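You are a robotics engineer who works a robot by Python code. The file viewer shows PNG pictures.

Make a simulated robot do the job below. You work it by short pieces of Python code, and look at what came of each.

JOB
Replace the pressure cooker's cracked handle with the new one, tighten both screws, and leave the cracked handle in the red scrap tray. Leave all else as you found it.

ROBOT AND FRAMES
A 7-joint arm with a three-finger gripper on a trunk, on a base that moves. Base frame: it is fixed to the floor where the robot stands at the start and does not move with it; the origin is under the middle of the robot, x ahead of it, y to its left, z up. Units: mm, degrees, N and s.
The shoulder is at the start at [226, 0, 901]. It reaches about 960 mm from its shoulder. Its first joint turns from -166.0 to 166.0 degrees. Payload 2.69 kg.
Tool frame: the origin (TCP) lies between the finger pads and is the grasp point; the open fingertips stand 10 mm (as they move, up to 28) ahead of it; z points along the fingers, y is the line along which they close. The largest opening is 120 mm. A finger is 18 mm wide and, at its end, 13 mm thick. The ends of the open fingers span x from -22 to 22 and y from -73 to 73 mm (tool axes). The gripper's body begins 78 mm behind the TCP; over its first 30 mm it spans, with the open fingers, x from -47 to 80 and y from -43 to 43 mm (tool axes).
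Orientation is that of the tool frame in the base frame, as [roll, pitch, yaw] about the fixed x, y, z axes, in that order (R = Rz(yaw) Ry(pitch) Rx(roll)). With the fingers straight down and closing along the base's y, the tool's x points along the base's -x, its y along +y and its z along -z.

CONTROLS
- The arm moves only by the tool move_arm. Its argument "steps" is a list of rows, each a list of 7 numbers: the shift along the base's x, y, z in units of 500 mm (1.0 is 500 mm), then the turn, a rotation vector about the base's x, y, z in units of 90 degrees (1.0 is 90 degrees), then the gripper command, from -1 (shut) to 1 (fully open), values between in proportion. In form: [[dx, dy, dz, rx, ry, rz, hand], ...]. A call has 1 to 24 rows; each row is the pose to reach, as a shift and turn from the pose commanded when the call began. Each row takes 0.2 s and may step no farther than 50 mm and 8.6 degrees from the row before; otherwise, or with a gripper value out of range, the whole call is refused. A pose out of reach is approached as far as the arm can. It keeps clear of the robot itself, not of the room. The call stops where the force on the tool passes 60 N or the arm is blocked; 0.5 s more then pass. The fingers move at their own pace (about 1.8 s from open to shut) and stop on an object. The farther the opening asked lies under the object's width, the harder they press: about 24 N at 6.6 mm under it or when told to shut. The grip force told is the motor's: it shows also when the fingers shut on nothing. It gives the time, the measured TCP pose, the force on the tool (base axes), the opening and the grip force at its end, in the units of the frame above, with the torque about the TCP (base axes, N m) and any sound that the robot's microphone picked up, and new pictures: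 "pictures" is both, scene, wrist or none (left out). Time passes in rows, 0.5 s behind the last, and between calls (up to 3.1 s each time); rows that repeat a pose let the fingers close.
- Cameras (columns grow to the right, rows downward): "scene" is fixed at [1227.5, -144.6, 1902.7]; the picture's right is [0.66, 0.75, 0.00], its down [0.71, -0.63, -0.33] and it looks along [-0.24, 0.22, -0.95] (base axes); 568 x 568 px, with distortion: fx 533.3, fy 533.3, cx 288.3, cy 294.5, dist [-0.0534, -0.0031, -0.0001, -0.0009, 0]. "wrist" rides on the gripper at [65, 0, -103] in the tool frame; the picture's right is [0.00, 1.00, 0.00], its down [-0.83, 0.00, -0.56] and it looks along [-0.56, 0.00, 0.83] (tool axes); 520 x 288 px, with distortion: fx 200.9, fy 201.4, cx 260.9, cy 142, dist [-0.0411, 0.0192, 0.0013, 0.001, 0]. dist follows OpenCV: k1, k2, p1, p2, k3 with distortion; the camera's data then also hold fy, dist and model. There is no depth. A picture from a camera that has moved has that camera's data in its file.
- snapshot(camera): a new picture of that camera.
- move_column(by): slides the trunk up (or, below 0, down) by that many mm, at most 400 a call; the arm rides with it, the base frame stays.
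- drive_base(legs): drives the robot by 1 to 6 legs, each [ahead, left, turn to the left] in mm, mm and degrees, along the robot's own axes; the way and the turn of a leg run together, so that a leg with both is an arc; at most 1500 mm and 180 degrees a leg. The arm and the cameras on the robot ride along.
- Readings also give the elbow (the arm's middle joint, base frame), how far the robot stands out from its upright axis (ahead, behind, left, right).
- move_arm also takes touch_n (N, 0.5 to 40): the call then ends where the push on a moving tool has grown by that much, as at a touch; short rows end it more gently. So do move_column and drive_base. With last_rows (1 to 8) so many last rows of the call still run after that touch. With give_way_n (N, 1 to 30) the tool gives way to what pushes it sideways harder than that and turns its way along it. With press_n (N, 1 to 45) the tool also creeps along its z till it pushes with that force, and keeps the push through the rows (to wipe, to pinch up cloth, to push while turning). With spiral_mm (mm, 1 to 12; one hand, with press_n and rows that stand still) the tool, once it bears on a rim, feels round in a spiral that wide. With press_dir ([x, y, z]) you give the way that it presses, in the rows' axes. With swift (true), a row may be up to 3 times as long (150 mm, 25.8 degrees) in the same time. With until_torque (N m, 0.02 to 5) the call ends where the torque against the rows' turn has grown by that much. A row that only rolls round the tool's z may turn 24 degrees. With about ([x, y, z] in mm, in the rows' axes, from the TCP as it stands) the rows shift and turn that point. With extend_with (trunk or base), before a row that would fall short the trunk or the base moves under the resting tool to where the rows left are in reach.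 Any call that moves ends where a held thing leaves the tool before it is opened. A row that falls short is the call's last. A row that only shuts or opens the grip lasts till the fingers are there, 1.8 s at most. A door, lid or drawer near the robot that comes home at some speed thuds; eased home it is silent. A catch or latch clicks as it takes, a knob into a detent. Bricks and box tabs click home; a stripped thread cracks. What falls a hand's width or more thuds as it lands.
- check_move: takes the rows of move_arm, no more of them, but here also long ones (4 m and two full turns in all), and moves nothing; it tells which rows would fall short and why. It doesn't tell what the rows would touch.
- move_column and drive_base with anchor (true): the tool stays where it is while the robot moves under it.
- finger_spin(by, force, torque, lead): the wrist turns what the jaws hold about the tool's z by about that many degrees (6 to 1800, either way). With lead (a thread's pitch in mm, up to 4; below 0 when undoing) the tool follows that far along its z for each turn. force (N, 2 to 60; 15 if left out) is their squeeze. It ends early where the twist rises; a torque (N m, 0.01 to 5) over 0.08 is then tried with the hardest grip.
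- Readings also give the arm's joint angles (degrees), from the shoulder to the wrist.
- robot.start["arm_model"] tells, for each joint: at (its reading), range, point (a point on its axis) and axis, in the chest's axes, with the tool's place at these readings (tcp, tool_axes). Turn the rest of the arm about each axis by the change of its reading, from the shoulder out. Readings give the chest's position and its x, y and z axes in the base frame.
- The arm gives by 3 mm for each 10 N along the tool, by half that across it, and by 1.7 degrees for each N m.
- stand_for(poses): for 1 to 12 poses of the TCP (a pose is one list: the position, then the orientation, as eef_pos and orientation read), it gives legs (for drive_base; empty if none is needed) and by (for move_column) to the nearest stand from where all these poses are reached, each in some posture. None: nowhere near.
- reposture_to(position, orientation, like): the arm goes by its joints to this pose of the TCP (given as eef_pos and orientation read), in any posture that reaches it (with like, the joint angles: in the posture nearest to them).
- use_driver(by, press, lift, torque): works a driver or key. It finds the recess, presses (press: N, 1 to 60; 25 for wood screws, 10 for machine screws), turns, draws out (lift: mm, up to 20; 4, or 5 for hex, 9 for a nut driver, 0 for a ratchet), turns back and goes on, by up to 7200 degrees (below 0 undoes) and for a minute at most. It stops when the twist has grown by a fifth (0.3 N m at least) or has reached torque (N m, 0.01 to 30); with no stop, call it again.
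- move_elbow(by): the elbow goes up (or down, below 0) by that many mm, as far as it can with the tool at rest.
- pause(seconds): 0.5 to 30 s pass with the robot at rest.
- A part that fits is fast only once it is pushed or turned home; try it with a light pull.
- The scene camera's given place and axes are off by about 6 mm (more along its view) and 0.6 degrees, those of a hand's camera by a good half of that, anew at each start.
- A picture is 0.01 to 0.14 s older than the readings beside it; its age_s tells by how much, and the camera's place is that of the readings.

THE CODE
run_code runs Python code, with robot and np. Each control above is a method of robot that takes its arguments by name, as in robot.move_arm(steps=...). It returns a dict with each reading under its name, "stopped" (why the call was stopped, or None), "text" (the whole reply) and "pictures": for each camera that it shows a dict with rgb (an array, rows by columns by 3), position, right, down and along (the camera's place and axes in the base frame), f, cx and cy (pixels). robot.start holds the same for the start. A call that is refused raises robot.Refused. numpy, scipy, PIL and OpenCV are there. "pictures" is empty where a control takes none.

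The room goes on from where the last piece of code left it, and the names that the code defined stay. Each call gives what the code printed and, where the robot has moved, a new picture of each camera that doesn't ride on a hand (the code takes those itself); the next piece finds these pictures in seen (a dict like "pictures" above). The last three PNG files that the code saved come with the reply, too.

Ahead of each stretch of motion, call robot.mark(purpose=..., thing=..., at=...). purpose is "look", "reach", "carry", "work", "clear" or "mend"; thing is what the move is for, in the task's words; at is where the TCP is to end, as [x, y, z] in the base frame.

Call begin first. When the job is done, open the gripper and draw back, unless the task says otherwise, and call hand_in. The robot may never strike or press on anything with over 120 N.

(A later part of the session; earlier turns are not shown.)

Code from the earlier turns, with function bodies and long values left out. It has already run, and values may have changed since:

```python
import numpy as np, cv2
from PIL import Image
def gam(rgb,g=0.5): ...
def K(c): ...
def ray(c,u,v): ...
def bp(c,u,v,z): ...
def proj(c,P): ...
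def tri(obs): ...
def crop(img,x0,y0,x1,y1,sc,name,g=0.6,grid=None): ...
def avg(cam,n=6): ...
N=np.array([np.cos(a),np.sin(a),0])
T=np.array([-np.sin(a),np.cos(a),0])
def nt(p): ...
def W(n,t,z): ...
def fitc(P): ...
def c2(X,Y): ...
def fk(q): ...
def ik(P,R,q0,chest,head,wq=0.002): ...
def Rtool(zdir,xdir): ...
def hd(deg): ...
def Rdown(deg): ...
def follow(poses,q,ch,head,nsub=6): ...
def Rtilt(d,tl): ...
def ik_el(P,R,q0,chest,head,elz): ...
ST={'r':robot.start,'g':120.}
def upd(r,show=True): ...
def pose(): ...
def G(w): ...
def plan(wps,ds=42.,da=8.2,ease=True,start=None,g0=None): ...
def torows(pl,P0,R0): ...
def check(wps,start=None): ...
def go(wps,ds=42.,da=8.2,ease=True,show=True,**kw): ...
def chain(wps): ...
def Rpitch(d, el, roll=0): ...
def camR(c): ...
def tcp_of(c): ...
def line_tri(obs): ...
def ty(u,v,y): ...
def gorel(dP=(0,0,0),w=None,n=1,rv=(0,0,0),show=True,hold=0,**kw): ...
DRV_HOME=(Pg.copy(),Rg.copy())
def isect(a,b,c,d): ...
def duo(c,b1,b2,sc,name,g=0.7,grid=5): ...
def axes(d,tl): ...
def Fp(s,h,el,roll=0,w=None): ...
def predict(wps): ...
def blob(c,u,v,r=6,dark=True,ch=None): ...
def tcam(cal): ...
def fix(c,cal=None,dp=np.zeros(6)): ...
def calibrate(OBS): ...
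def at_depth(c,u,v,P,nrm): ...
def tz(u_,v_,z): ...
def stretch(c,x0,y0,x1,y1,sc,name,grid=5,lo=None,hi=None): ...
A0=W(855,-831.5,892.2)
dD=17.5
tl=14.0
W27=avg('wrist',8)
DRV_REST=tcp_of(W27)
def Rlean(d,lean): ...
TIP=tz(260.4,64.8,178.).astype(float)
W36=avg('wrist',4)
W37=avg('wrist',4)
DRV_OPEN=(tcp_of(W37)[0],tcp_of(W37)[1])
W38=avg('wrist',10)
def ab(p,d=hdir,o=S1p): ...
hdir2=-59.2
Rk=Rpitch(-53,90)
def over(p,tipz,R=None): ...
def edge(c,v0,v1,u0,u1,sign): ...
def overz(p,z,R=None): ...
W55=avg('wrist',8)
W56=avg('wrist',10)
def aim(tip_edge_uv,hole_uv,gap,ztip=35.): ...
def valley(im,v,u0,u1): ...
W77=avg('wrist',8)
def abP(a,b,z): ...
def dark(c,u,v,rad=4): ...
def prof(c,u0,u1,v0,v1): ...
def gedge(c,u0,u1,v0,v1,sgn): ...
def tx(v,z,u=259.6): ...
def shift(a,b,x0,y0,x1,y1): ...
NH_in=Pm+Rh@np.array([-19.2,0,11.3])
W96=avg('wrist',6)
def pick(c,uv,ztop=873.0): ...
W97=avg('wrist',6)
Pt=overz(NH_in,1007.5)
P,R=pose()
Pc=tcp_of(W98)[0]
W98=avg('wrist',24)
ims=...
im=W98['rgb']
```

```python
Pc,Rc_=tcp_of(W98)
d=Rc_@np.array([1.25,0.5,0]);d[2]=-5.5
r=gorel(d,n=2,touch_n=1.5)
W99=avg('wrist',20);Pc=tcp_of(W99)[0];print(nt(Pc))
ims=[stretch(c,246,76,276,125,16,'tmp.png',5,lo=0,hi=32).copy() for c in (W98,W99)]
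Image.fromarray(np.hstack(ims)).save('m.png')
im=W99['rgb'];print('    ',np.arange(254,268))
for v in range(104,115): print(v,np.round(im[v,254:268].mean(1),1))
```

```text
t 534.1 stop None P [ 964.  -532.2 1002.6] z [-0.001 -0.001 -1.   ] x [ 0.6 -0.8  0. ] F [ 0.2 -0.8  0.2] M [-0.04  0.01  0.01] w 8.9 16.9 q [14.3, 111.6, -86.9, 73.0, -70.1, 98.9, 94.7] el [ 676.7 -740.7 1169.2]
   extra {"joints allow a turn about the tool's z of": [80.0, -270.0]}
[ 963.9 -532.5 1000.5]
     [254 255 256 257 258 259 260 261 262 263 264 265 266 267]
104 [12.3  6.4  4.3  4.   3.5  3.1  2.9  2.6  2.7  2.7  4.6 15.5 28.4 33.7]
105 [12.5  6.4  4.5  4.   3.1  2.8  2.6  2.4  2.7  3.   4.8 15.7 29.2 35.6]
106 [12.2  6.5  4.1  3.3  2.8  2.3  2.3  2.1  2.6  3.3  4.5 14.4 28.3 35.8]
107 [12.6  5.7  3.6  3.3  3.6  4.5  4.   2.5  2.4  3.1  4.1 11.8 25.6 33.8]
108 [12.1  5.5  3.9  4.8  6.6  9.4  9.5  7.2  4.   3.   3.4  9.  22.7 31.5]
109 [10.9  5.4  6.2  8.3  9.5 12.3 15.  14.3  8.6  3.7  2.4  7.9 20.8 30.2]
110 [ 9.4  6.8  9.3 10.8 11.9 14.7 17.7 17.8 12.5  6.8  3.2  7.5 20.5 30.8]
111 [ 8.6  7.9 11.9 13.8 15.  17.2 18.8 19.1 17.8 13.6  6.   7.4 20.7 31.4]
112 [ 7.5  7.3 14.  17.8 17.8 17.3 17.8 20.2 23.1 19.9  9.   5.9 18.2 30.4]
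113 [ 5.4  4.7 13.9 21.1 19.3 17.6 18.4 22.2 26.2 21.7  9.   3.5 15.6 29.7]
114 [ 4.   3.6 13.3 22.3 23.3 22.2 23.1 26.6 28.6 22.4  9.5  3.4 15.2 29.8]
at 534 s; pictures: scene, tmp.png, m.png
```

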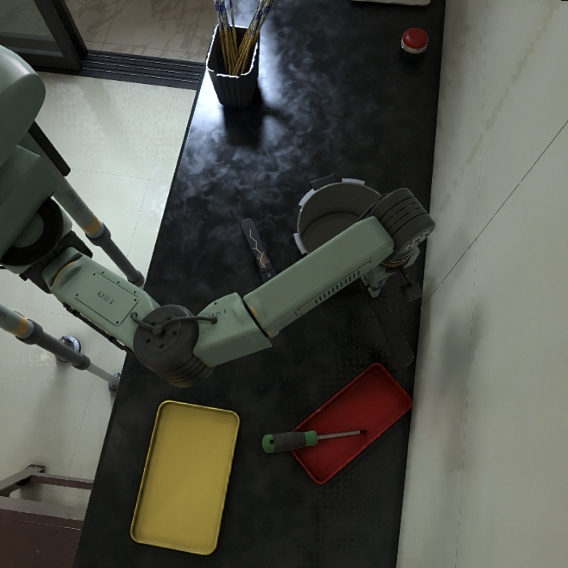

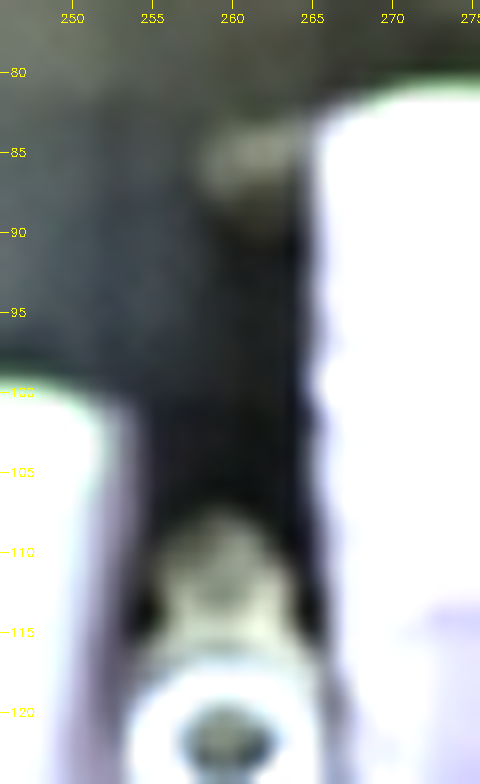

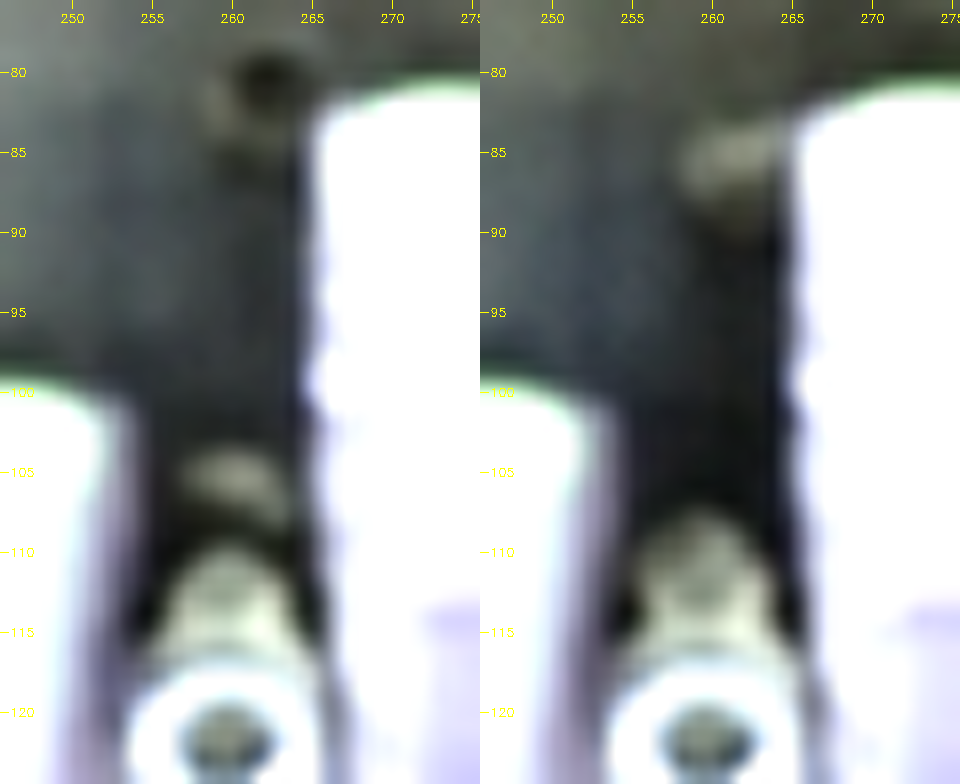

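```python
P,R=pose()
d=R@np.array([0,-0.35,0]);d[2]=0
rows=[[*map(float,(d+[0,0,-z])/500),0,0,0,G(5)] for z in (0.6,2,3.5,5,6.5,8,9.5,11,12.5,13.5)]
r=upd(robot.move_arm(steps=rows,touch_n=1.5))
W100=avg('wrist',10);Pc=tcp_of(W100)[0];print(nt(Pc))
ims=[stretch(c,240,80,280,135,14,'tmp.png',5,lo=0,hi=70).copy() for c in (W55,W100)]
Image.fromarray(np.hstack(ims)).save('m.png')
```

```text
t 536.3 stop stopped in row 8: the force on the tool changed by as much as was asked; the commanded pose now lies on the row's line, as far along as the tool got P [ 964.3 -530.6  989.5] z [-0.001 -0.001 -1.   ] x [ 0.6 -0.8  0. ] F [ 0.2  0.5 -0.2] M [ 0.05 -0.   -0.01] w 8.9 17.8 q [14.5, 110.8, -87.4, 74.0, -70.5, 98.0, 95.0] el [ 675.7 -744.8 1166. ]
   extra {"joints allow a turn about the tool's z of": [80.0, -270.0], 'stopped in row 8': "the force on the tool changed by as much as was asked; the commanded pose now lies on the row's line, as far along as the tool got"}
[ 963.6 -531.3  991.4]
at 536 s; pictures: scene, tmp.png, m.png
```

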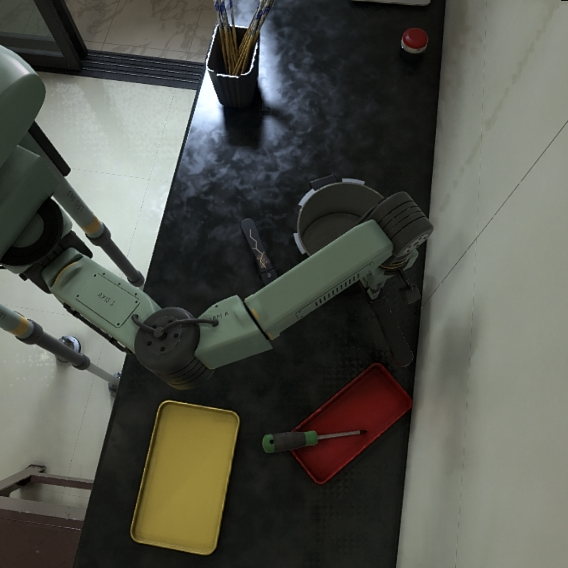

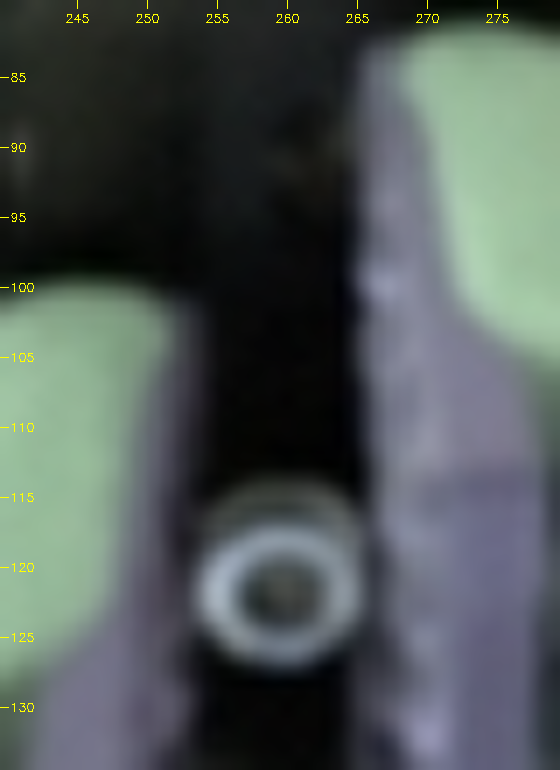

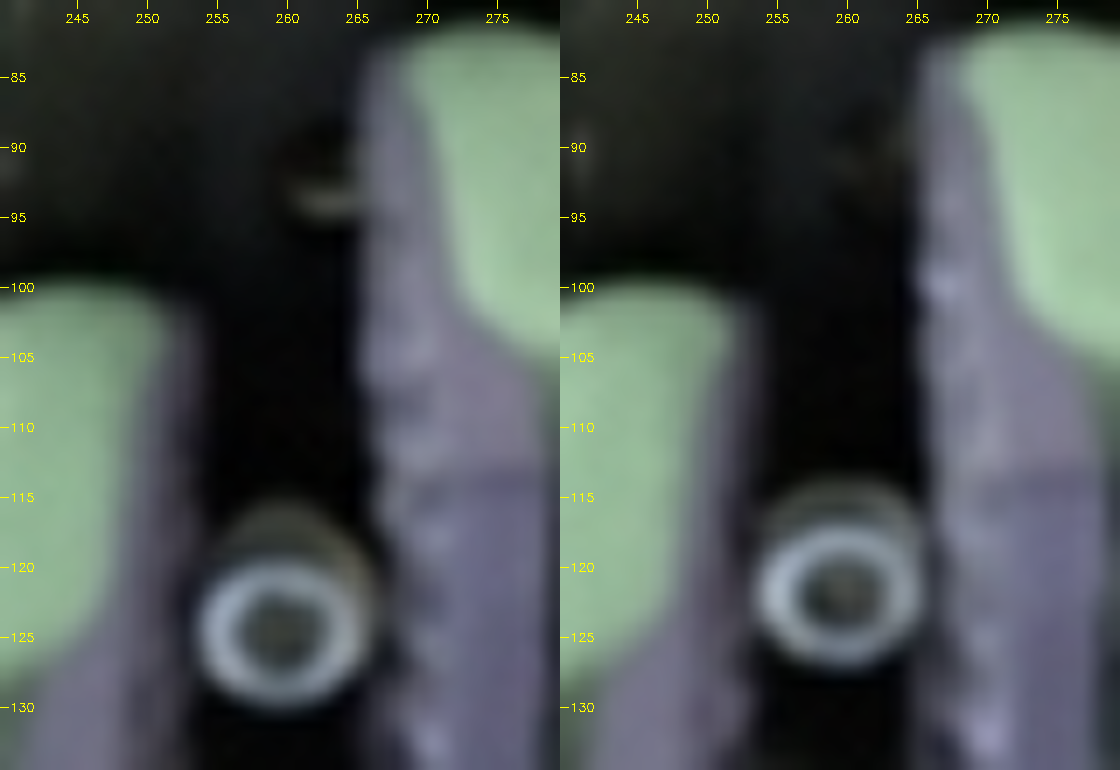

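```python
Pc,Rc_=tcp_of(W97)
hA=tz(257.9,145.7,24.3);pA=Pc+Rc_@hA;PA2=overz(pA,897.5);print(hA,nt(PA2))
IN_POSE=(tcp_of(W100)[0]+pose()[0])/2
robot.mark(purpose="clear",thing="screw",at=list(map(float,pose()[0]+[0,0,14])))
ST['g']=11
r=gorel(w=17,n=1,hold=1,show=False)
W101=avg('wrist',6)
robot.mark(purpose="reach",thing="second screw",at=list(map(float,PA2)))
P,R=pose()
r=go([(P+[0,0,14],R,17),(W(935,-564,1016),Rk,17),(W(850,-578,982),Rk,16),(W(780,-535,928),Rk,16),(PA2+[0,0,8],Rk,16)],ds=34)
W102=avg('wrist',6);Pc=tcp_of(W102)[0];print(nt(Pc))
ims=[stretch(c,235,85,285,145,11,'tmp.png',5).copy() for c in (W101,W102)]
Image.fromarray(np.hstack(ims)).save('m.png')
```

```text
[-27.1  -1.4  24.3] [ 762.3 -512.7  897.5]
t 539.6 stop None P [ 761.2 -513.2  908.3] z [-0.001  0.001 -1.   ] x [ 0.6   -0.8   -0.002] F [-0.4 -0.3  0.5] M [0.01 0.01 0.01] w 16.4 0.0 q [34.6, 107.2, -81.3, 123.5, -70.9, 87.5, 123.5] el [ 610.2 -840.  1148.6]
   extra {"joints allow a turn about the tool's z of": [50.0, -300.0]}
[ 761.  -514.   907.8]
at 540 s; pictures: scene, tmp.png, m.png
```

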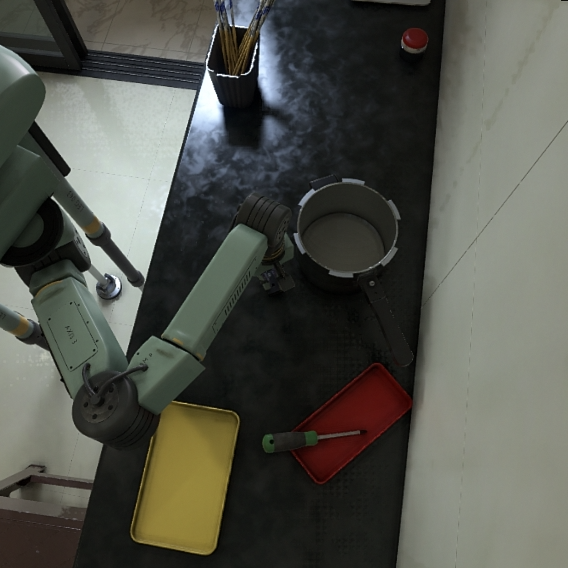

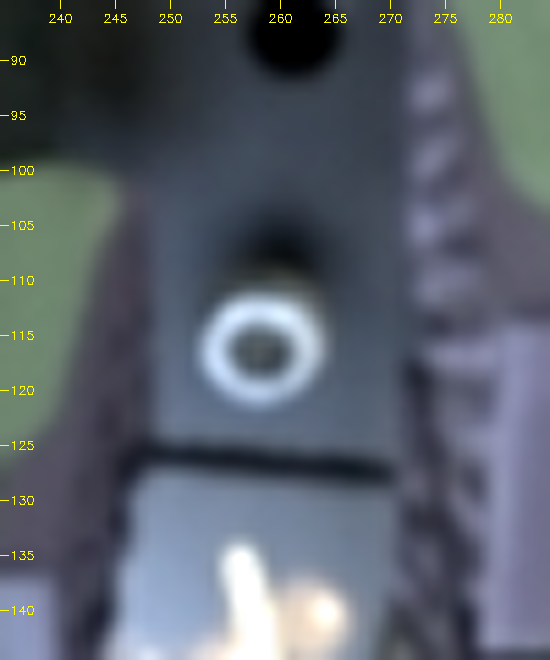

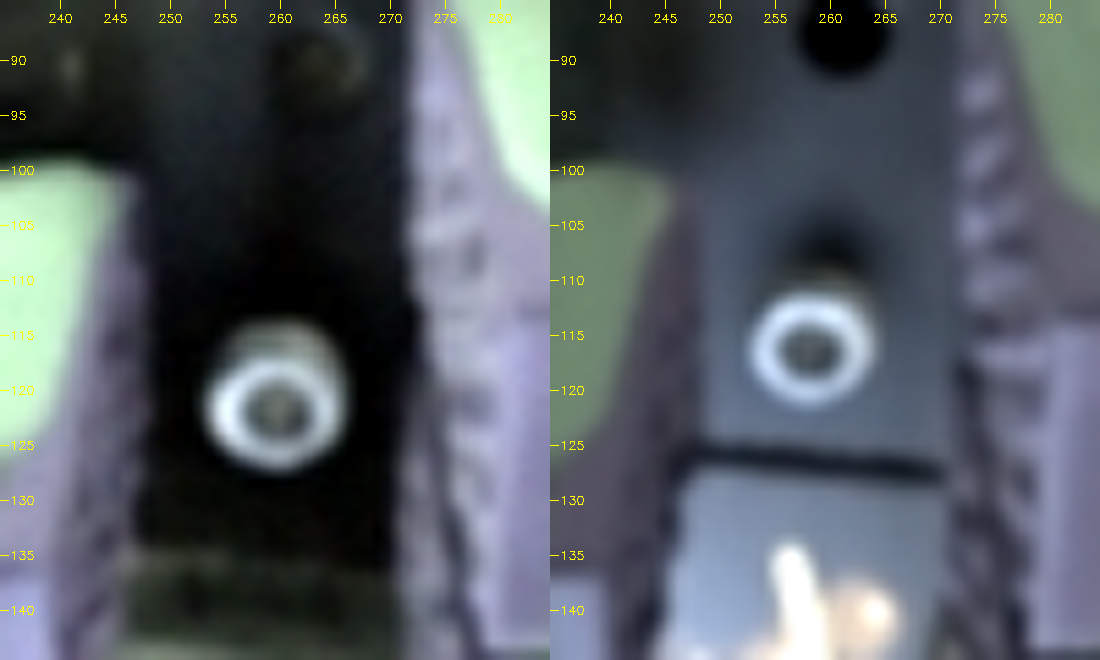

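```python
r=pick(W102,(258.3,116.4))
assert 8<r['grip_width']<10
Pt=IN_POSE+21.2*hd(hdir2);Pt[2]=1007.5
robot.mark(purpose="carry",thing="second screw",at=list(map(float,Pt-[0,0,17])))
P,R=pose()
r=go([(P+[0,0,18],R,None),(W(783,-535,945),Rk,None),(W(850,-580,995),Rk,None),(W(940,-572,1022),Rk,None),(Pt+[0,0,8]+3*hd(-130),Rk,None),(Pt,Rk,None)],ds=34)
W103=avg('wrist',24);Pc=tcp_of(W103)[0];print(nt(Pc),nt(Pt))
ims=[stretch(W103,246,85,276,145,14,'tmp.png',5,lo=0,hi=h).copy() for h in (32,90)]
Image.fromarray(np.hstack(ims)).save('m.png')
im=W103['rgb'];print('    ',np.arange(254,268))
for v in range(101,116): print(v,np.round(im[v,254:268].mean(1),1))
```

```text
[-6.9 -1.1 35. ]
t 541.0 stop stopped in row 4: the force on the tool changed by as much as was asked; the commanded pose now lies on the row's line, as far along as the tool got P [ 762.5 -513.5  898.4] z [-0.001  0.001 -1.   ] x [ 0.6   -0.8   -0.002] F [-0.5  0.4  1.7] M [-0.01 -0.02  0.03] w 16.4 0.0 q [34.3, 106.7, -82.6, 123.7, -72.1, 86.6, 123.7] el [ 613.  -842.  1141.3]
   extra {"joints allow a turn about the tool's z of": [50.0, -300.0], 'stopped in row 4': "the force on the tool changed by as much as was asked; the commanded pose now lies on the row's line, as far along as the tool got"}
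t 542.3 stop None P [ 762.3 -512.8  897.1] z [-0.001 -0.001 -1.   ] x [ 0.6 -0.8  0. ] F [-1.2 -0.5  3. ] M [-0.02  0.02 -0.01] w 8.7 17.2 q [34.3, 106.6, -82.7, 123.7, -72.2, 86.6, 123.7] el [ 613.  -842.  1141.3]
   extra {'mean force': [0.4, -0.15, 2.4], "joints allow a turn about the tool's z of": [50.0, -300.0]}
t 545.0 stop None P [ 974.4 -550.  1006.8] z [ 0.004  0.001 -1.   ] x [ 0.599 -0.801  0.002] F [-0.1 -0.1 -0.5] M [-0.02 -0.02  0.01] w 8.7 16.9 q [14.4, 110.1, -85.1, 70.0, -72.5, 100.9, 91.9] el [ 678.5 -743.2 1162.8]
   extra {"joints allow a turn about the tool's z of": [80.0, -260.0]}
[ 974.8 -550.3 1005.2] [ 974.8 -549.2 1007.5]
     [254 255 256 257 258 259 260 261 262 263 264 265 266 267]
101 [12.9 10.2  9.9 10.   9.2  9.3  9.1  8.5  8.6  8.7  9.2 15.4 26.8 33.6]
102 [15.6 10.8 10.1  9.7  9.3  9.2  8.9  8.5  8.6  9.   9.4 15.1 25.6 31.9]
103 [17.  11.4 10.1  9.8  9.1  9.2  9.4  8.8  8.9  9.2  9.6 14.6 23.8 29.8]
104 [18.  11.9 10.2 10.1  9.4 10.  10.6 10.3 10.5 10.1  9.8 13.1 21.7 29.4]
105 [18.3 12.2 10.   9.9  9.8 11.3 13.1 14.  13.4 12.3 10.9 13.3 22.  30.6]
106 [17.5 11.7  9.9  9.   8.9 10.6 13.4 15.3 15.7 15.2 12.9 14.1 22.9 31.4]
107 [16.4 11.1  9.4  8.3  7.9  8.2  9.9 12.1 14.2 15.2 13.6 14.3 22.8 32.4]
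108 [15.9 10.9  9.2  8.4  8.4  7.   7.   8.9 11.1 13.3 13.6 14.2 23.1 32.4]
109 [14.5 10.2  8.1  6.8  6.8  5.8  5.2  6.   7.9 11.4 13.4 14.1 22.  31.2]
110 [12.7  9.6  7.4  4.4  4.4  4.6  4.8  5.1  5.4  7.3  9.9 13.  22.3 31.8]
111 [11.9  9.2  7.2  5.2  7.1 10.2 10.8  9.4  5.9  4.4  6.4 11.9 22.3 32.5]
112 [12.   9.   8.6 11.5 17.5 21.  20.6 18.3 13.3  7.7  7.6 11.1 19.5 30.3]
113 [11.5  8.4 11.2 18.2 23.3 24.9 24.6 23.5 20.6 14.5 10.9 11.  16.3 27.2]
114 [ 9.8  7.2 13.  21.8 25.4 25.5 25.3 25.4 24.5 18.4 12.7 11.1 16.8 27.4]
115 [ 9.   7.  13.2 22.1 25.3 25.  25.  25.5 25.1 19.9 13.  11.2 18.1 29.2]
at 545 s; pictures: scene, tmp.png, m.png
```

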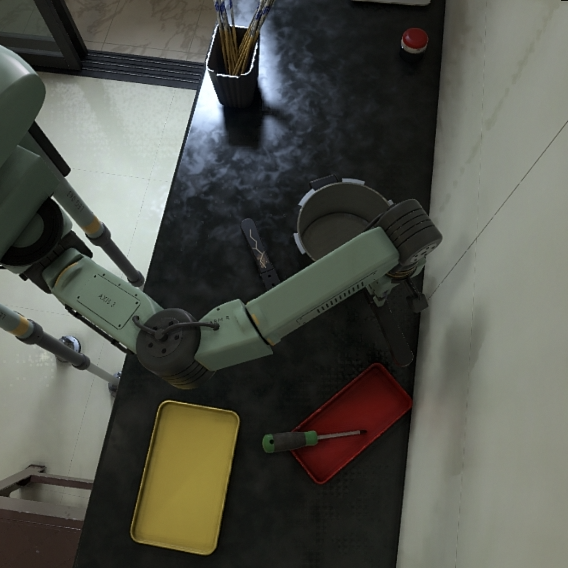

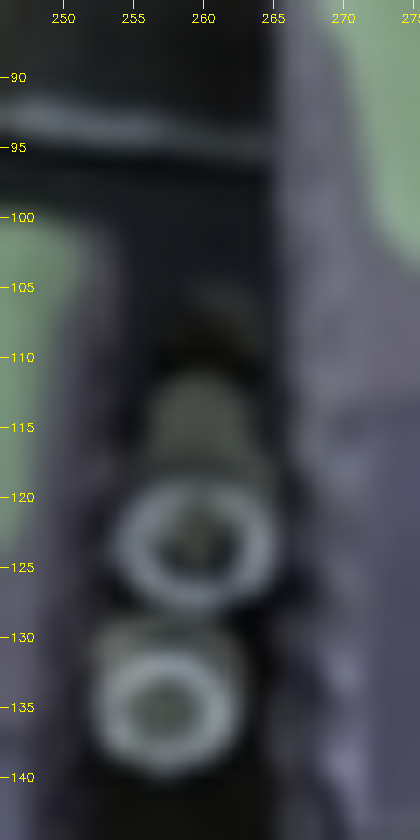

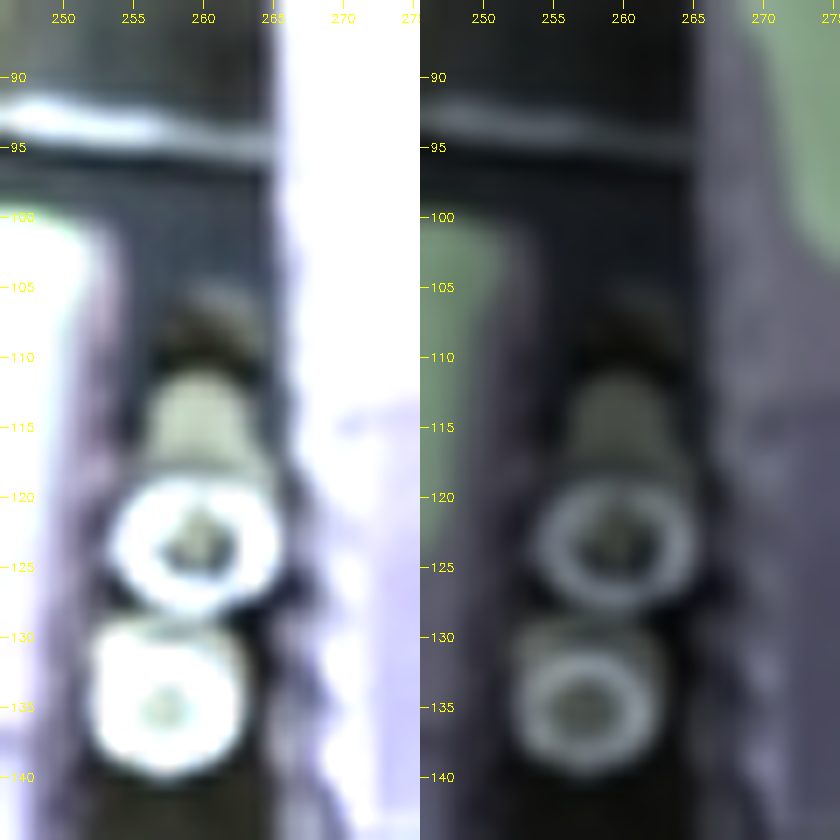

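```python
im=W103['rgb'];print('    ',np.arange(254,268))
for v in range(102,113): print(v,np.round(im[v,254:268,0]-im[v,254:268,2],1))
print(np.round(prof(W103,258,263,91,101),1))
zs=1006.0-959.3
print('seam',tz(260.5,96.7,zs),'hole',tz(260.5,108.8,zs),'screw1',tz(257.3,135.2,zs-6.5),'tip',tz(259.5,111.2,39.3),'head',tz(259.5,123.4,23.8))
```

```text
[254 255 256 257 258 259 260 261 262 263 264 265 266 267]
102 [-3.4 -3.4 -3.2 -3.  -2.9 -3.  -3.  -3.  -3.  -2.8 -3.2 -3.8 -4.8 -5.5]
103 [-3.2 -3.2 -3.2 -3.1 -3.3 -3.1 -3.  -3.2 -3.3 -3.2 -3.5 -3.9 -4.8 -5.6]
104 [-2.9 -2.9 -3.  -3.  -3.  -3.  -3.1 -3.2 -3.3 -3.3 -3.7 -4.2 -4.8 -5.7]
105 [-2.4 -2.8 -3.  -2.8 -2.8 -2.5 -2.5 -2.8 -2.9 -3.  -3.3 -4.1 -4.9 -5.9]
106 [-2.4 -2.8 -3.  -2.4 -1.8 -1.5 -1.5 -1.5 -1.7 -2.  -2.8 -4.  -4.9 -5.4]
107 [-2.4 -3.  -2.5 -1.8 -0.7 -0.1 -0.2 -0.2 -0.2 -0.9 -2.  -3.3 -4.2 -5.2]
108 [-2.5 -2.8 -2.3 -1.2  0.   0.6  0.7  0.6  0.5  0.  -1.1 -2.6 -3.9 -5. ]
109 [-2.6 -2.8 -1.9 -0.7  0.4  0.9  1.   0.8  0.9  0.4 -0.9 -2.5 -4.  -5. ]
110 [-2.8 -2.9 -2.2 -1.2  0.1  0.7  0.9  0.9  0.6  0.1 -1.1 -2.7 -4.2 -5.1]
111 [-3.  -3.1 -2.2 -1.2  0.   0.5  0.6  0.6  0.5 -0.4 -1.7 -3.  -4.1 -5. ]
112 [-2.9 -2.9 -2.5 -1.4  0.   0.5  0.7  0.5 -0.  -0.9 -2.  -3.1 -4.1 -4.9]
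[ 7.4  8.  12.  18.  18.   9.8  6.2  8.   9.1  9.3]
seam [ 4.6  0.6 46.7] hole [-5.8  0.6 46.7] screw1 [-27.2  -2.1  40.2] tip [-4.5 -0.2 39.3] head [-7.  -0.1 23.8]
at 545 s; pictures: none, as the robot has not moved
```

```python
Pc,Rc_=tcp_of(W103)
d=Rc_@np.array([0.4,0.7,0]);d[2]=-5.0
r=gorel(d,n=2,touch_n=1.5)
W104=avg('wrist',20);Pc=tcp_of(W104)[0];print(nt(Pc))
ims=[stretch(W104,246,85,276,145,14,'tmp.png',5,lo=0,hi=h).copy() for h in (32,90)]
Image.fromarray(np.hstack(ims)).save('m.png')
im=W104['rgb'];print('    ',np.arange(254,268))
for v in range(105,115): print(v,np.round(im[v,254:268].mean(1),1))
for v in range(105,115): print(v,np.round(im[v,254:268,0]-im[v,254:268,2],1))
print(np.round(prof(W104,258,263,94,104),1))
```

```text
t 545.8 stop None P [ 973.9 -549.1 1003.6] z [ 0.005  0.002 -1.   ] x [ 0.599 -0.801  0.002] F [-0.4 -0.6  0.6] M [0. 0. 0.] w 8.7 17.2 q [14.6, 109.8, -85.2, 70.4, -72.6, 100.5, 92.1] el [ 681.  -746.4 1158.9]
   extra {"joints allow a turn about the tool's z of": [80.0, -260.0]}
[ 975.3 -550.2 1001.7]
     [254 255 256 257 258 259 260 261 262 263 264 265 266 267]
105 [17.  10.2  7.9  6.8  6.   4.9  4.7  4.4  4.7  5.1  5.9 10.9 22.4 31.2]
106 [16.6 10.3  7.8  6.9  6.1  5.8  6.2  6.6  6.7  6.4  6.3 11.7 23.3 31.8]
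107 [16.1 10.2  8.2  7.1  6.4  7.8 10.2 12.  12.3 10.4  8.  11.8 23.1 32.6]
108 [15.4 10.   8.1  6.7  6.5  7.8 10.8 13.8 14.9 14.2 10.8 12.8 23.6 32.8]
109 [14.4  9.8  7.8  6.4  5.7  6.9  9.2 11.8 13.5 14.3 12.9 13.4 23.  32.5]
110 [12.7  9.8  7.6  5.8  6.   7.1  8.3  9.8 10.4 12.9 14.6 14.6 23.3 33.4]
111 [11.8  9.4  7.2  6.4 10.  12.6 13.  12.2 10.  11.8 15.2 14.8 23.  34.2]
112 [11.8  8.8  8.  10.9 17.4 20.8 21.  19.1 15.3 11.7 12.5 12.2 19.2 30.8]
113 [11.7  8.3 10.5 17.6 23.  24.6 24.3 23.6 20.7 13.6  9.   8.5 15.6 27.1]
114 [10.4  8.2 13.  21.7 25.3 25.  25.  25.5 23.4 15.8  9.   9.  16.2 27.4]
105 [-2.3 -2.8 -2.9 -2.2 -1.9 -1.7 -1.6 -1.5 -1.7 -2.  -2.4 -3.2 -4.6 -5.2]
106 [-2.4 -2.8 -2.9 -2.4 -1.9 -1.7 -1.5 -1.4 -1.7 -1.9 -2.4 -3.2 -4.4 -5.2]
107 [-2.4 -2.8 -2.7 -2.4 -1.5 -1.  -0.6 -0.6 -0.8 -1.5 -2.1 -3.3 -4.2 -5.1]
108 [-2.7 -2.9 -2.8 -2.  -0.9  0.2  0.5  0.6  0.3 -0.6 -1.8 -3.2 -4.3 -4.9]
109 [-2.8 -2.9 -2.5 -1.3  0.1  0.8  1.4  1.6  1.4  0.3 -1.1 -2.8 -4.  -5.2]
110 [-2.8 -2.7 -2.2 -1.   0.2  1.2  1.4  1.7  1.4  0.7 -0.8 -2.5 -3.9 -5.2]
111 [-3.1 -2.7 -1.9 -1.1  0.2  0.8  1.2  1.3  1.2  0.5 -0.8 -2.7 -4.2 -5.1]
112 [-3.1 -3.  -2.  -1.   0.1  0.5  0.9  0.9  0.5  0.2 -1.3 -2.9 -4.1 -4.9]
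113 [-3.1 -3.  -2.1 -1.1 -0.1  0.3  0.5  0.7  0.2 -0.5 -1.8 -3.2 -4.1 -4.6]
114 [-2.9 -2.8 -2.1 -0.9 -0.1  0.2  0.3  0.2 -0.2 -1.1 -2.2 -3.6 -4.2 -4.6]
[ 7.6 13.7 15.8  9.9  4.   3.9  4.7  4.6  4.3  4.4]
at 546 s; pictures: scene, tmp.png, m.png
```

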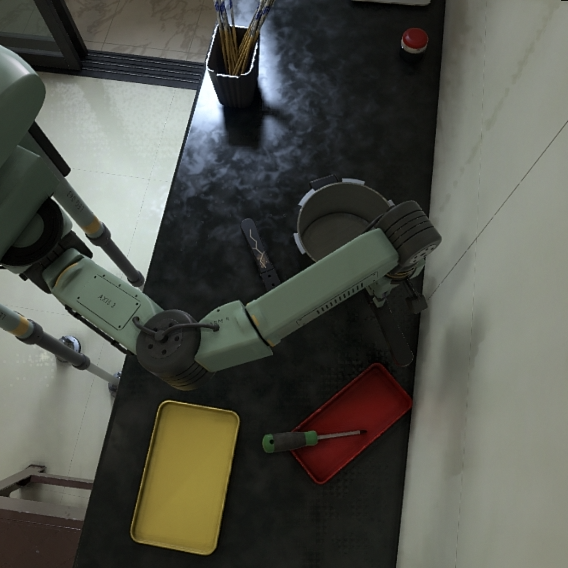

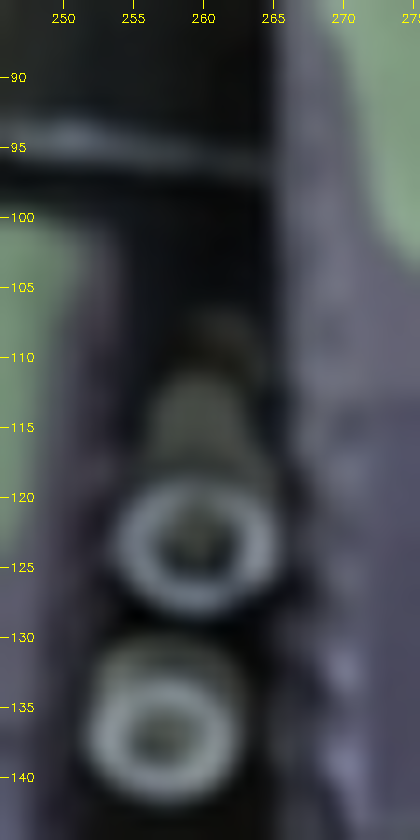

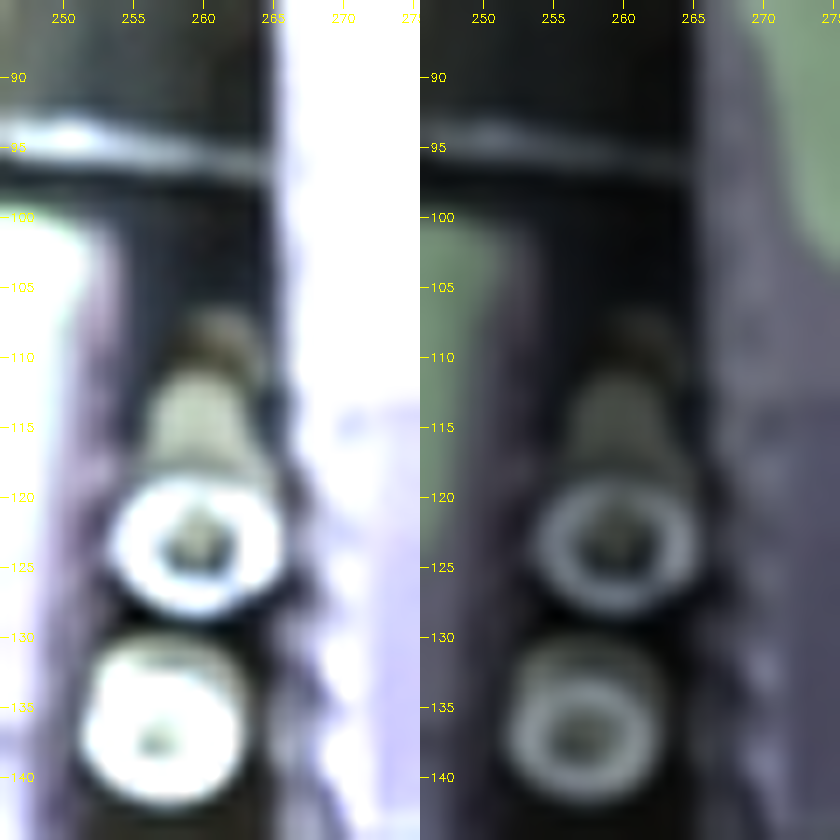

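```python
d=Rc_@np.array([0.6,0.8,0]);d[2]=-1.5
r=gorel(d,n=1,touch_n=1.5)
W105=avg('wrist',20);Pc=tcp_of(W105)[0];print(nt(Pc))
ims=[stretch(c,246,90,276,145,14,'tmp.png',5,lo=0,hi=36).copy() for c in (W104,W105)]
Image.fromarray(np.hstack(ims)).save('m.png')
im=W105['rgb'];print('    ',np.arange(254,268))
for v in range(105,115): print(v,np.round(im[v,254:268].mean(1),1))
for v in range(105,115): print(v,np.round(im[v,254:268,0]-im[v,254:268,2],1))
print(np.round(prof(W105,258,263,94,104),1))
```

```text
t 546.5 stop None P [ 972.9 -551.2 1000. ] z [ 0.005  0.002 -1.   ] x [ 0.599 -0.801  0.002] F [ 0.3 -0.1  0.2] M [ 0.02 -0.    0.01] w 8.7 17.0 q [14.9, 109.7, -85.3, 70.9, -72.7, 100.3, 92.2] el [ 677.5 -748.9 1160.8]
   extra {"joints allow a turn about the tool's z of": [80.0, -260.0]}
[ 974.1 -551.2 1000.8]
     [254 255 256 257 258 259 260 261 262 263 264 265 266 267]
105 [16.5  9.6  6.6  6.   5.1  4.4  3.5  3.2  3.4  4.3  4.8 10.4 22.1 30.4]
106 [16.6  9.1  6.7  5.4  4.7  3.9  3.5  3.   3.7  4.3  5.3 11.2 22.6 31.2]
107 [15.6  9.1  6.6  5.5  4.3  3.7  2.9  2.9  3.4  4.6  5.4 11.1 23.  31.7]
108 [15.   9.2  6.7  5.8  6.   6.   5.3  4.2  3.9  4.7  6.2 11.6 23.9 32.7]
109 [13.8  8.5  6.7  7.6  9.4 11.7 12.6 10.   6.2  5.4  6.2 11.5 23.2 32.4]
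110 [11.8  7.7  7.1  7.8  9.8 13.7 16.7 15.7  9.6  6.2  6.4 11.4 23.  33.2]
111 [10.6  7.5  7.9  8.8 11.4 15.4 18.4 17.1 12.   8.6  7.6 11.5 22.8 33.5]
112 [10.8  8.   8.3 12.6 17.4 20.  21.7 20.5 17.7 13.6  8.9  9.6 18.9 30.4]
113 [10.4  6.5  8.1 16.1 21.9 23.5 23.5 23.8 22.2 16.7 10.3  8.8 14.7 26.6]
114 [ 9.1  5.1  8.8 18.8 23.9 24.5 24.1 24.7 23.7 18.1 11.   9.  15.4 26.6]
105 [-2.3 -2.4 -2.  -2.  -1.2 -1.2 -1.1 -1.  -0.8 -1.3 -1.8 -3.  -4.6 -5.4]
106 [-2.2 -2.4 -2.  -1.6 -1.4 -1.  -0.9 -1.  -1.1 -1.5 -2.  -3.1 -4.2 -4.9]
107 [-2.1 -2.1 -2.  -1.6 -1.3 -0.8 -0.8 -1.  -1.4 -1.8 -2.3 -3.2 -4.2 -4.8]
108 [-1.8 -2.  -2.  -1.5 -1.1 -1.  -0.3 -0.6 -1.6 -2.  -2.4 -3.2 -3.9 -4.8]
109 [-1.6 -1.4 -1.1 -0.8 -0.4 -0.2  0.  -0.4 -1.1 -1.9 -2.7 -3.6 -4.  -5. ]
110 [-1.5 -1.3 -0.3  0.3  0.6  1.   0.9  0.3 -1.  -2.3 -3.  -3.9 -4.6 -5.5]
111 [-1.5 -0.6  0.6  1.1  1.3  1.2  0.9  0.5 -0.8 -2.3 -3.2 -3.8 -4.8 -5.5]
112 [-1.4 -0.2  0.8  1.3  1.   1.2  0.8  0.5 -0.8 -2.3 -3.4 -4.1 -4.7 -5.1]
113 [-1.4 -0.4  0.5  0.9  0.7  0.7  0.4  0.2 -0.8 -2.  -3.2 -4.  -4.4 -4.6]
114 [-1.6 -0.7  0.3  0.5  0.5  0.2  0.2  0.2 -0.6 -1.6 -3.  -3.9 -4.2 -4.6]
[ 5.5  5.9  9.7 16.3 16.5  7.9  3.   3.7  4.2  3.9]
at 546 s; pictures: scene, tmp.png, m.png
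```

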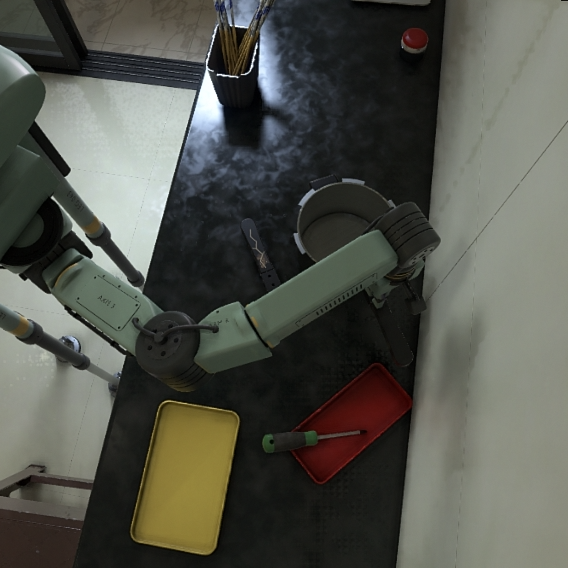

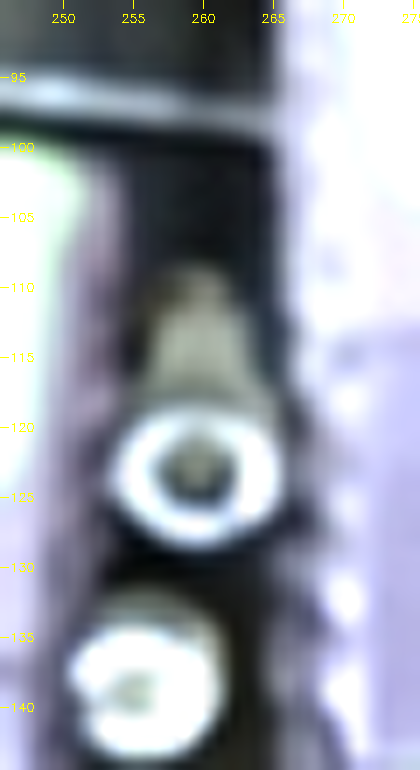

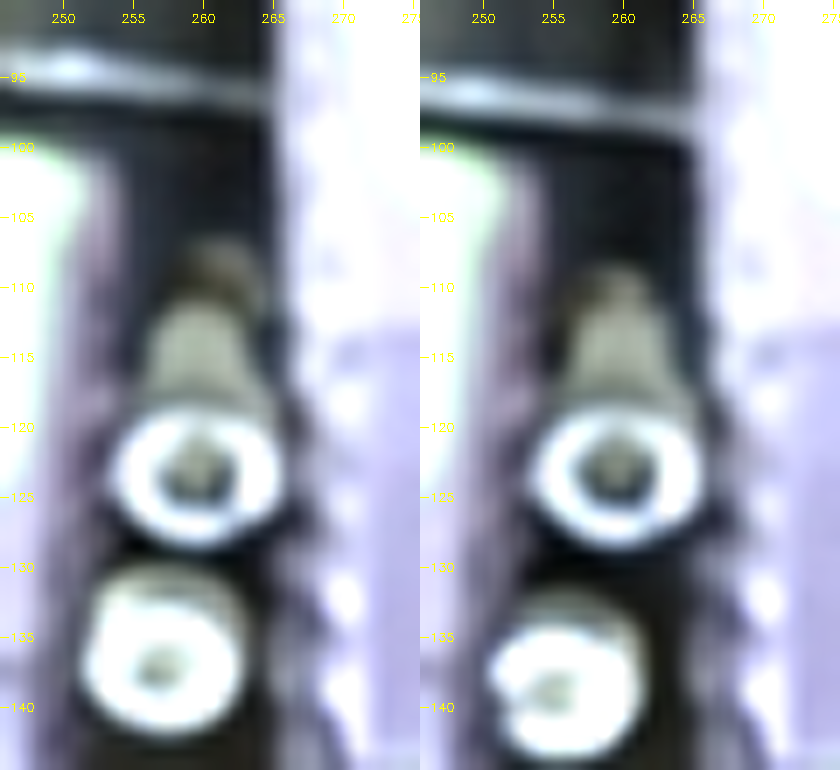

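```python
P,R=pose()
d=R@np.array([0,-0.5,0]);d[2]=0
rows=[[*map(float,(d+[0,0,-z])/500),0,0,0,G(5)] for z in (0.4,1.5,3,4.5,6,7.5,9,10.5,12)]
r=upd(robot.move_arm(steps=rows,touch_n=1.5))
W106=avg('wrist',10);Pc=tcp_of(W106)[0];print(nt(Pc))
stretch(W106,240,90,280,155,14,'w2.png',5,lo=0,hi=70)
```

```text
t 548.7 stop stopped in row 9: the force on the tool changed by as much as was asked; the commanded pose now lies on the row's line, as far along as the tool got P [ 973.9 -551.3  990.7] z [ 0.004  0.001 -1.   ] x [ 0.599 -0.801  0.002] F [ 0.5 -0.8  0.4] M [0.02 0.05 0.01] w 8.7 17.1 q [15.1, 109.0, -85.7, 71.5, -73.1, 99.6, 92.4] el [ 679.2 -746.3 1154.8]
   extra {"joints allow a turn about the tool's z of": [80.0, -260.0], 'stopped in row 9': "the force on the tool changed by as much as was asked; the commanded pose now lies on the row's line, as far along as the tool got"}
[ 975.5 -551.7  990.4]
at 549 s; pictures: scene, w2.png
```

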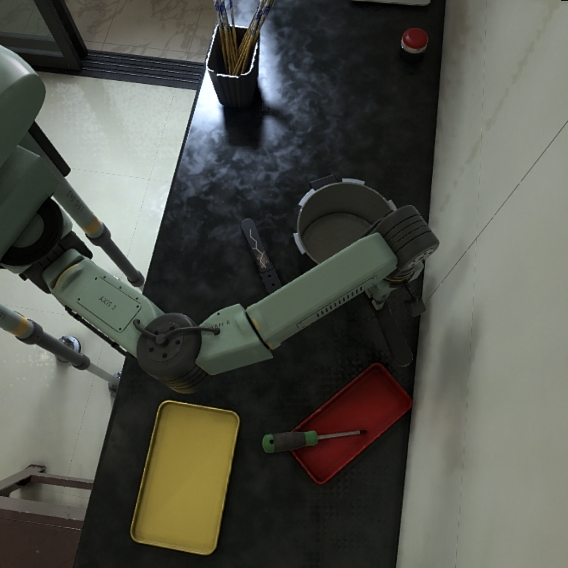

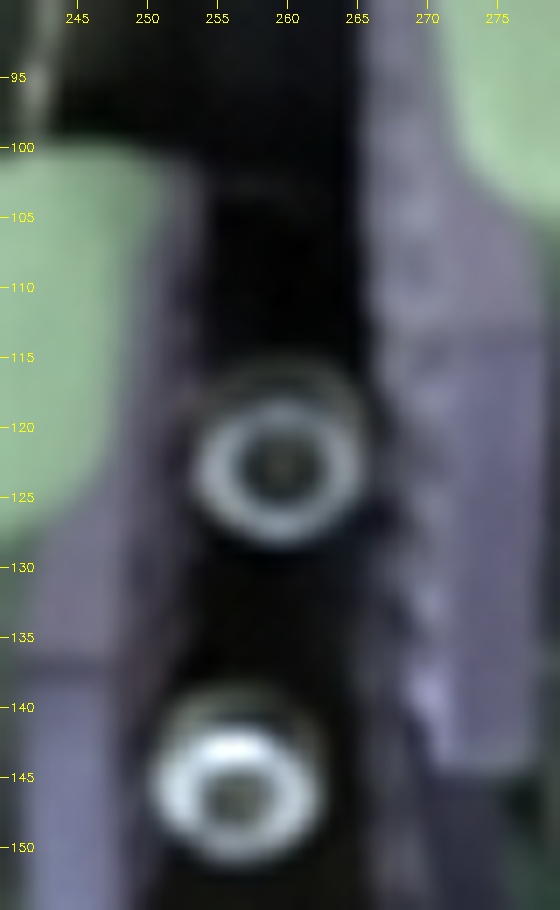

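```python
OUT_POSE=(tcp_of(W106)[0]+pose()[0])/2
def show(x):
    P,R=x[:2];print(nt(P),'z',np.round([R[:,2]@N,R[:,2]@T,R[2,2]],3),'x',np.round([R[:,0]@N,R[:,0]@T,R[2,0]],3))
show(DRV_OPEN);show(DRV_REST);show(DRV_HOME);show(tcp_of(W37));show(tcp_of(W27));show(Fp(-30,3,14.5,-5,46));print(nt(A0),dD,tl,TIP)
show(Fp(-5,3,14.5,-5,46));show(Fp(0,0,14.5,-5,46))
ims=[crop(c,130,0,390,230,2,'tmp.png',0.7,20).copy() for c in (W27,W36,W37,W38)]
Image.fromarray(np.vstack([np.hstack(ims[:2]),np.hstack(ims[2:])])).save('m.png')
for k in range(25,46):
    c=globals()['W%d'%k];print(k,end=' ');show(tcp_of(c))
```

```text
[ 831.1 -837.   901.2] z [ 0.926  0.285 -0.249] x [0.211 0.158 0.965]
[ 830.8 -839.3  899.7] z [ 0.925  0.284 -0.25 ] x [0.212 0.158 0.964]
[ 640.4 -858.7  884.7] z [-0.002 -0.    -1.   ] x [ 0. -1.  0.]
[ 831.1 -837.   901.2] z [ 0.926  0.285 -0.249] x [0.211 0.158 0.965]
[ 830.8 -839.3  899.7] z [ 0.925  0.284 -0.25 ] x [0.212 0.158 0.964]
[ 803.9 -847.6  908.9] z [ 0.923  0.291 -0.25 ] x [0.212 0.158 0.964]
[ 855.  -831.5  892.2] 17.5 14.0 [  0.2  -0.1 178. ]
[ 827.1 -840.3  902.8] z [ 0.923  0.291 -0.25 ] x [0.212 0.158 0.964]
[ 831.  -839.1  898.7] z [ 0.923  0.291 -0.25 ] x [0.212 0.158 0.964]
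25 [ 805.8 -848.8  911. ] z [ 0.925  0.286 -0.25 ] x [0.212 0.158 0.965]
26 [ 828.3 -838.9  899.8] z [ 0.925  0.287 -0.25 ] x [0.212 0.158 0.964]
27 [ 830.8 -839.3  899.7] z [ 0.925  0.284 -0.25 ] x [0.212 0.158 0.964]
28 [ 966.6 -547.1 1145.8] z [ 0.03  -0.003 -1.   ] x [0.498 0.867 0.012]
29 [ 966.2 -545.7 1145.4] z [ 0.033  0.001 -0.999] x [-0.9    0.434 -0.029]
30 [ 966.2 -545.3 1148.6] z [ 0.03  -0.002 -1.   ] x [-0.704  0.71  -0.022]
31 [ 966.9 -546.4 1146.8] z [ 0.025  0.001 -1.   ] x [-0.482  0.876 -0.011]
32 [ 953.5 -526.7 1144.9] z [ 0.033 -0.    -0.999] x [0.64  0.768 0.021]
33 [ 955.2 -527.2 1145. ] z [ 0.037 -0.005 -0.999] x [-0.979  0.203 -0.037]
34 [ 956.9 -527.4 1147.2] z [ 0.029 -0.    -1.   ] x [-0.847  0.53  -0.025]
35 [ 955.  -528.3 1147. ] z [ 0.027 -0.007 -1.   ] x [-0.715  0.699 -0.024]
36 [ 828.6 -845.8  909.6] z [ 0.925  0.283 -0.253] x [0.215 0.159 0.964]
37 [ 831.1 -837.   901.2] z [ 0.926  0.285 -0.249] x [0.211 0.158 0.965]
38 [ 987.7 -575.  1014.2] z [-0.    -0.001 -1.   ] x [ 0.509 -0.861  0.001]
39 [ 970.4 -543.8  965.2] z [ 0.005  0.001 -1.   ] x [ 0.516 -0.857  0.002]
40 [ 970.2 -544.1  965.3] z [ 0.004  0.001 -1.   ] x [ 0.516 -0.857  0.002]
41 [ 971.5 -545.8  965.5] z [ 0.005  0.001 -1.   ] x [ 0.514 -0.858  0.002]
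42 [ 971.3 -543.7  964.7] z [ 0.006 -0.001 -1.   ] x [ 0.513 -0.858  0.004]
43 [  848.4 -1062.5   926.1] z [-0.001  0.001 -1.   ] x [ 0.975 -0.223 -0.002]
44 [  869.7 -1072.6   884.1] z [-0.  0. -1.] x [ 0.973 -0.233 -0.   ]
45 [ 841.8 -627.8  883.8] z [ 0.001  0.002 -1.   ] x [-0.507  0.862  0.001]
at 549 s; pictures: tmp.png, m.png
```

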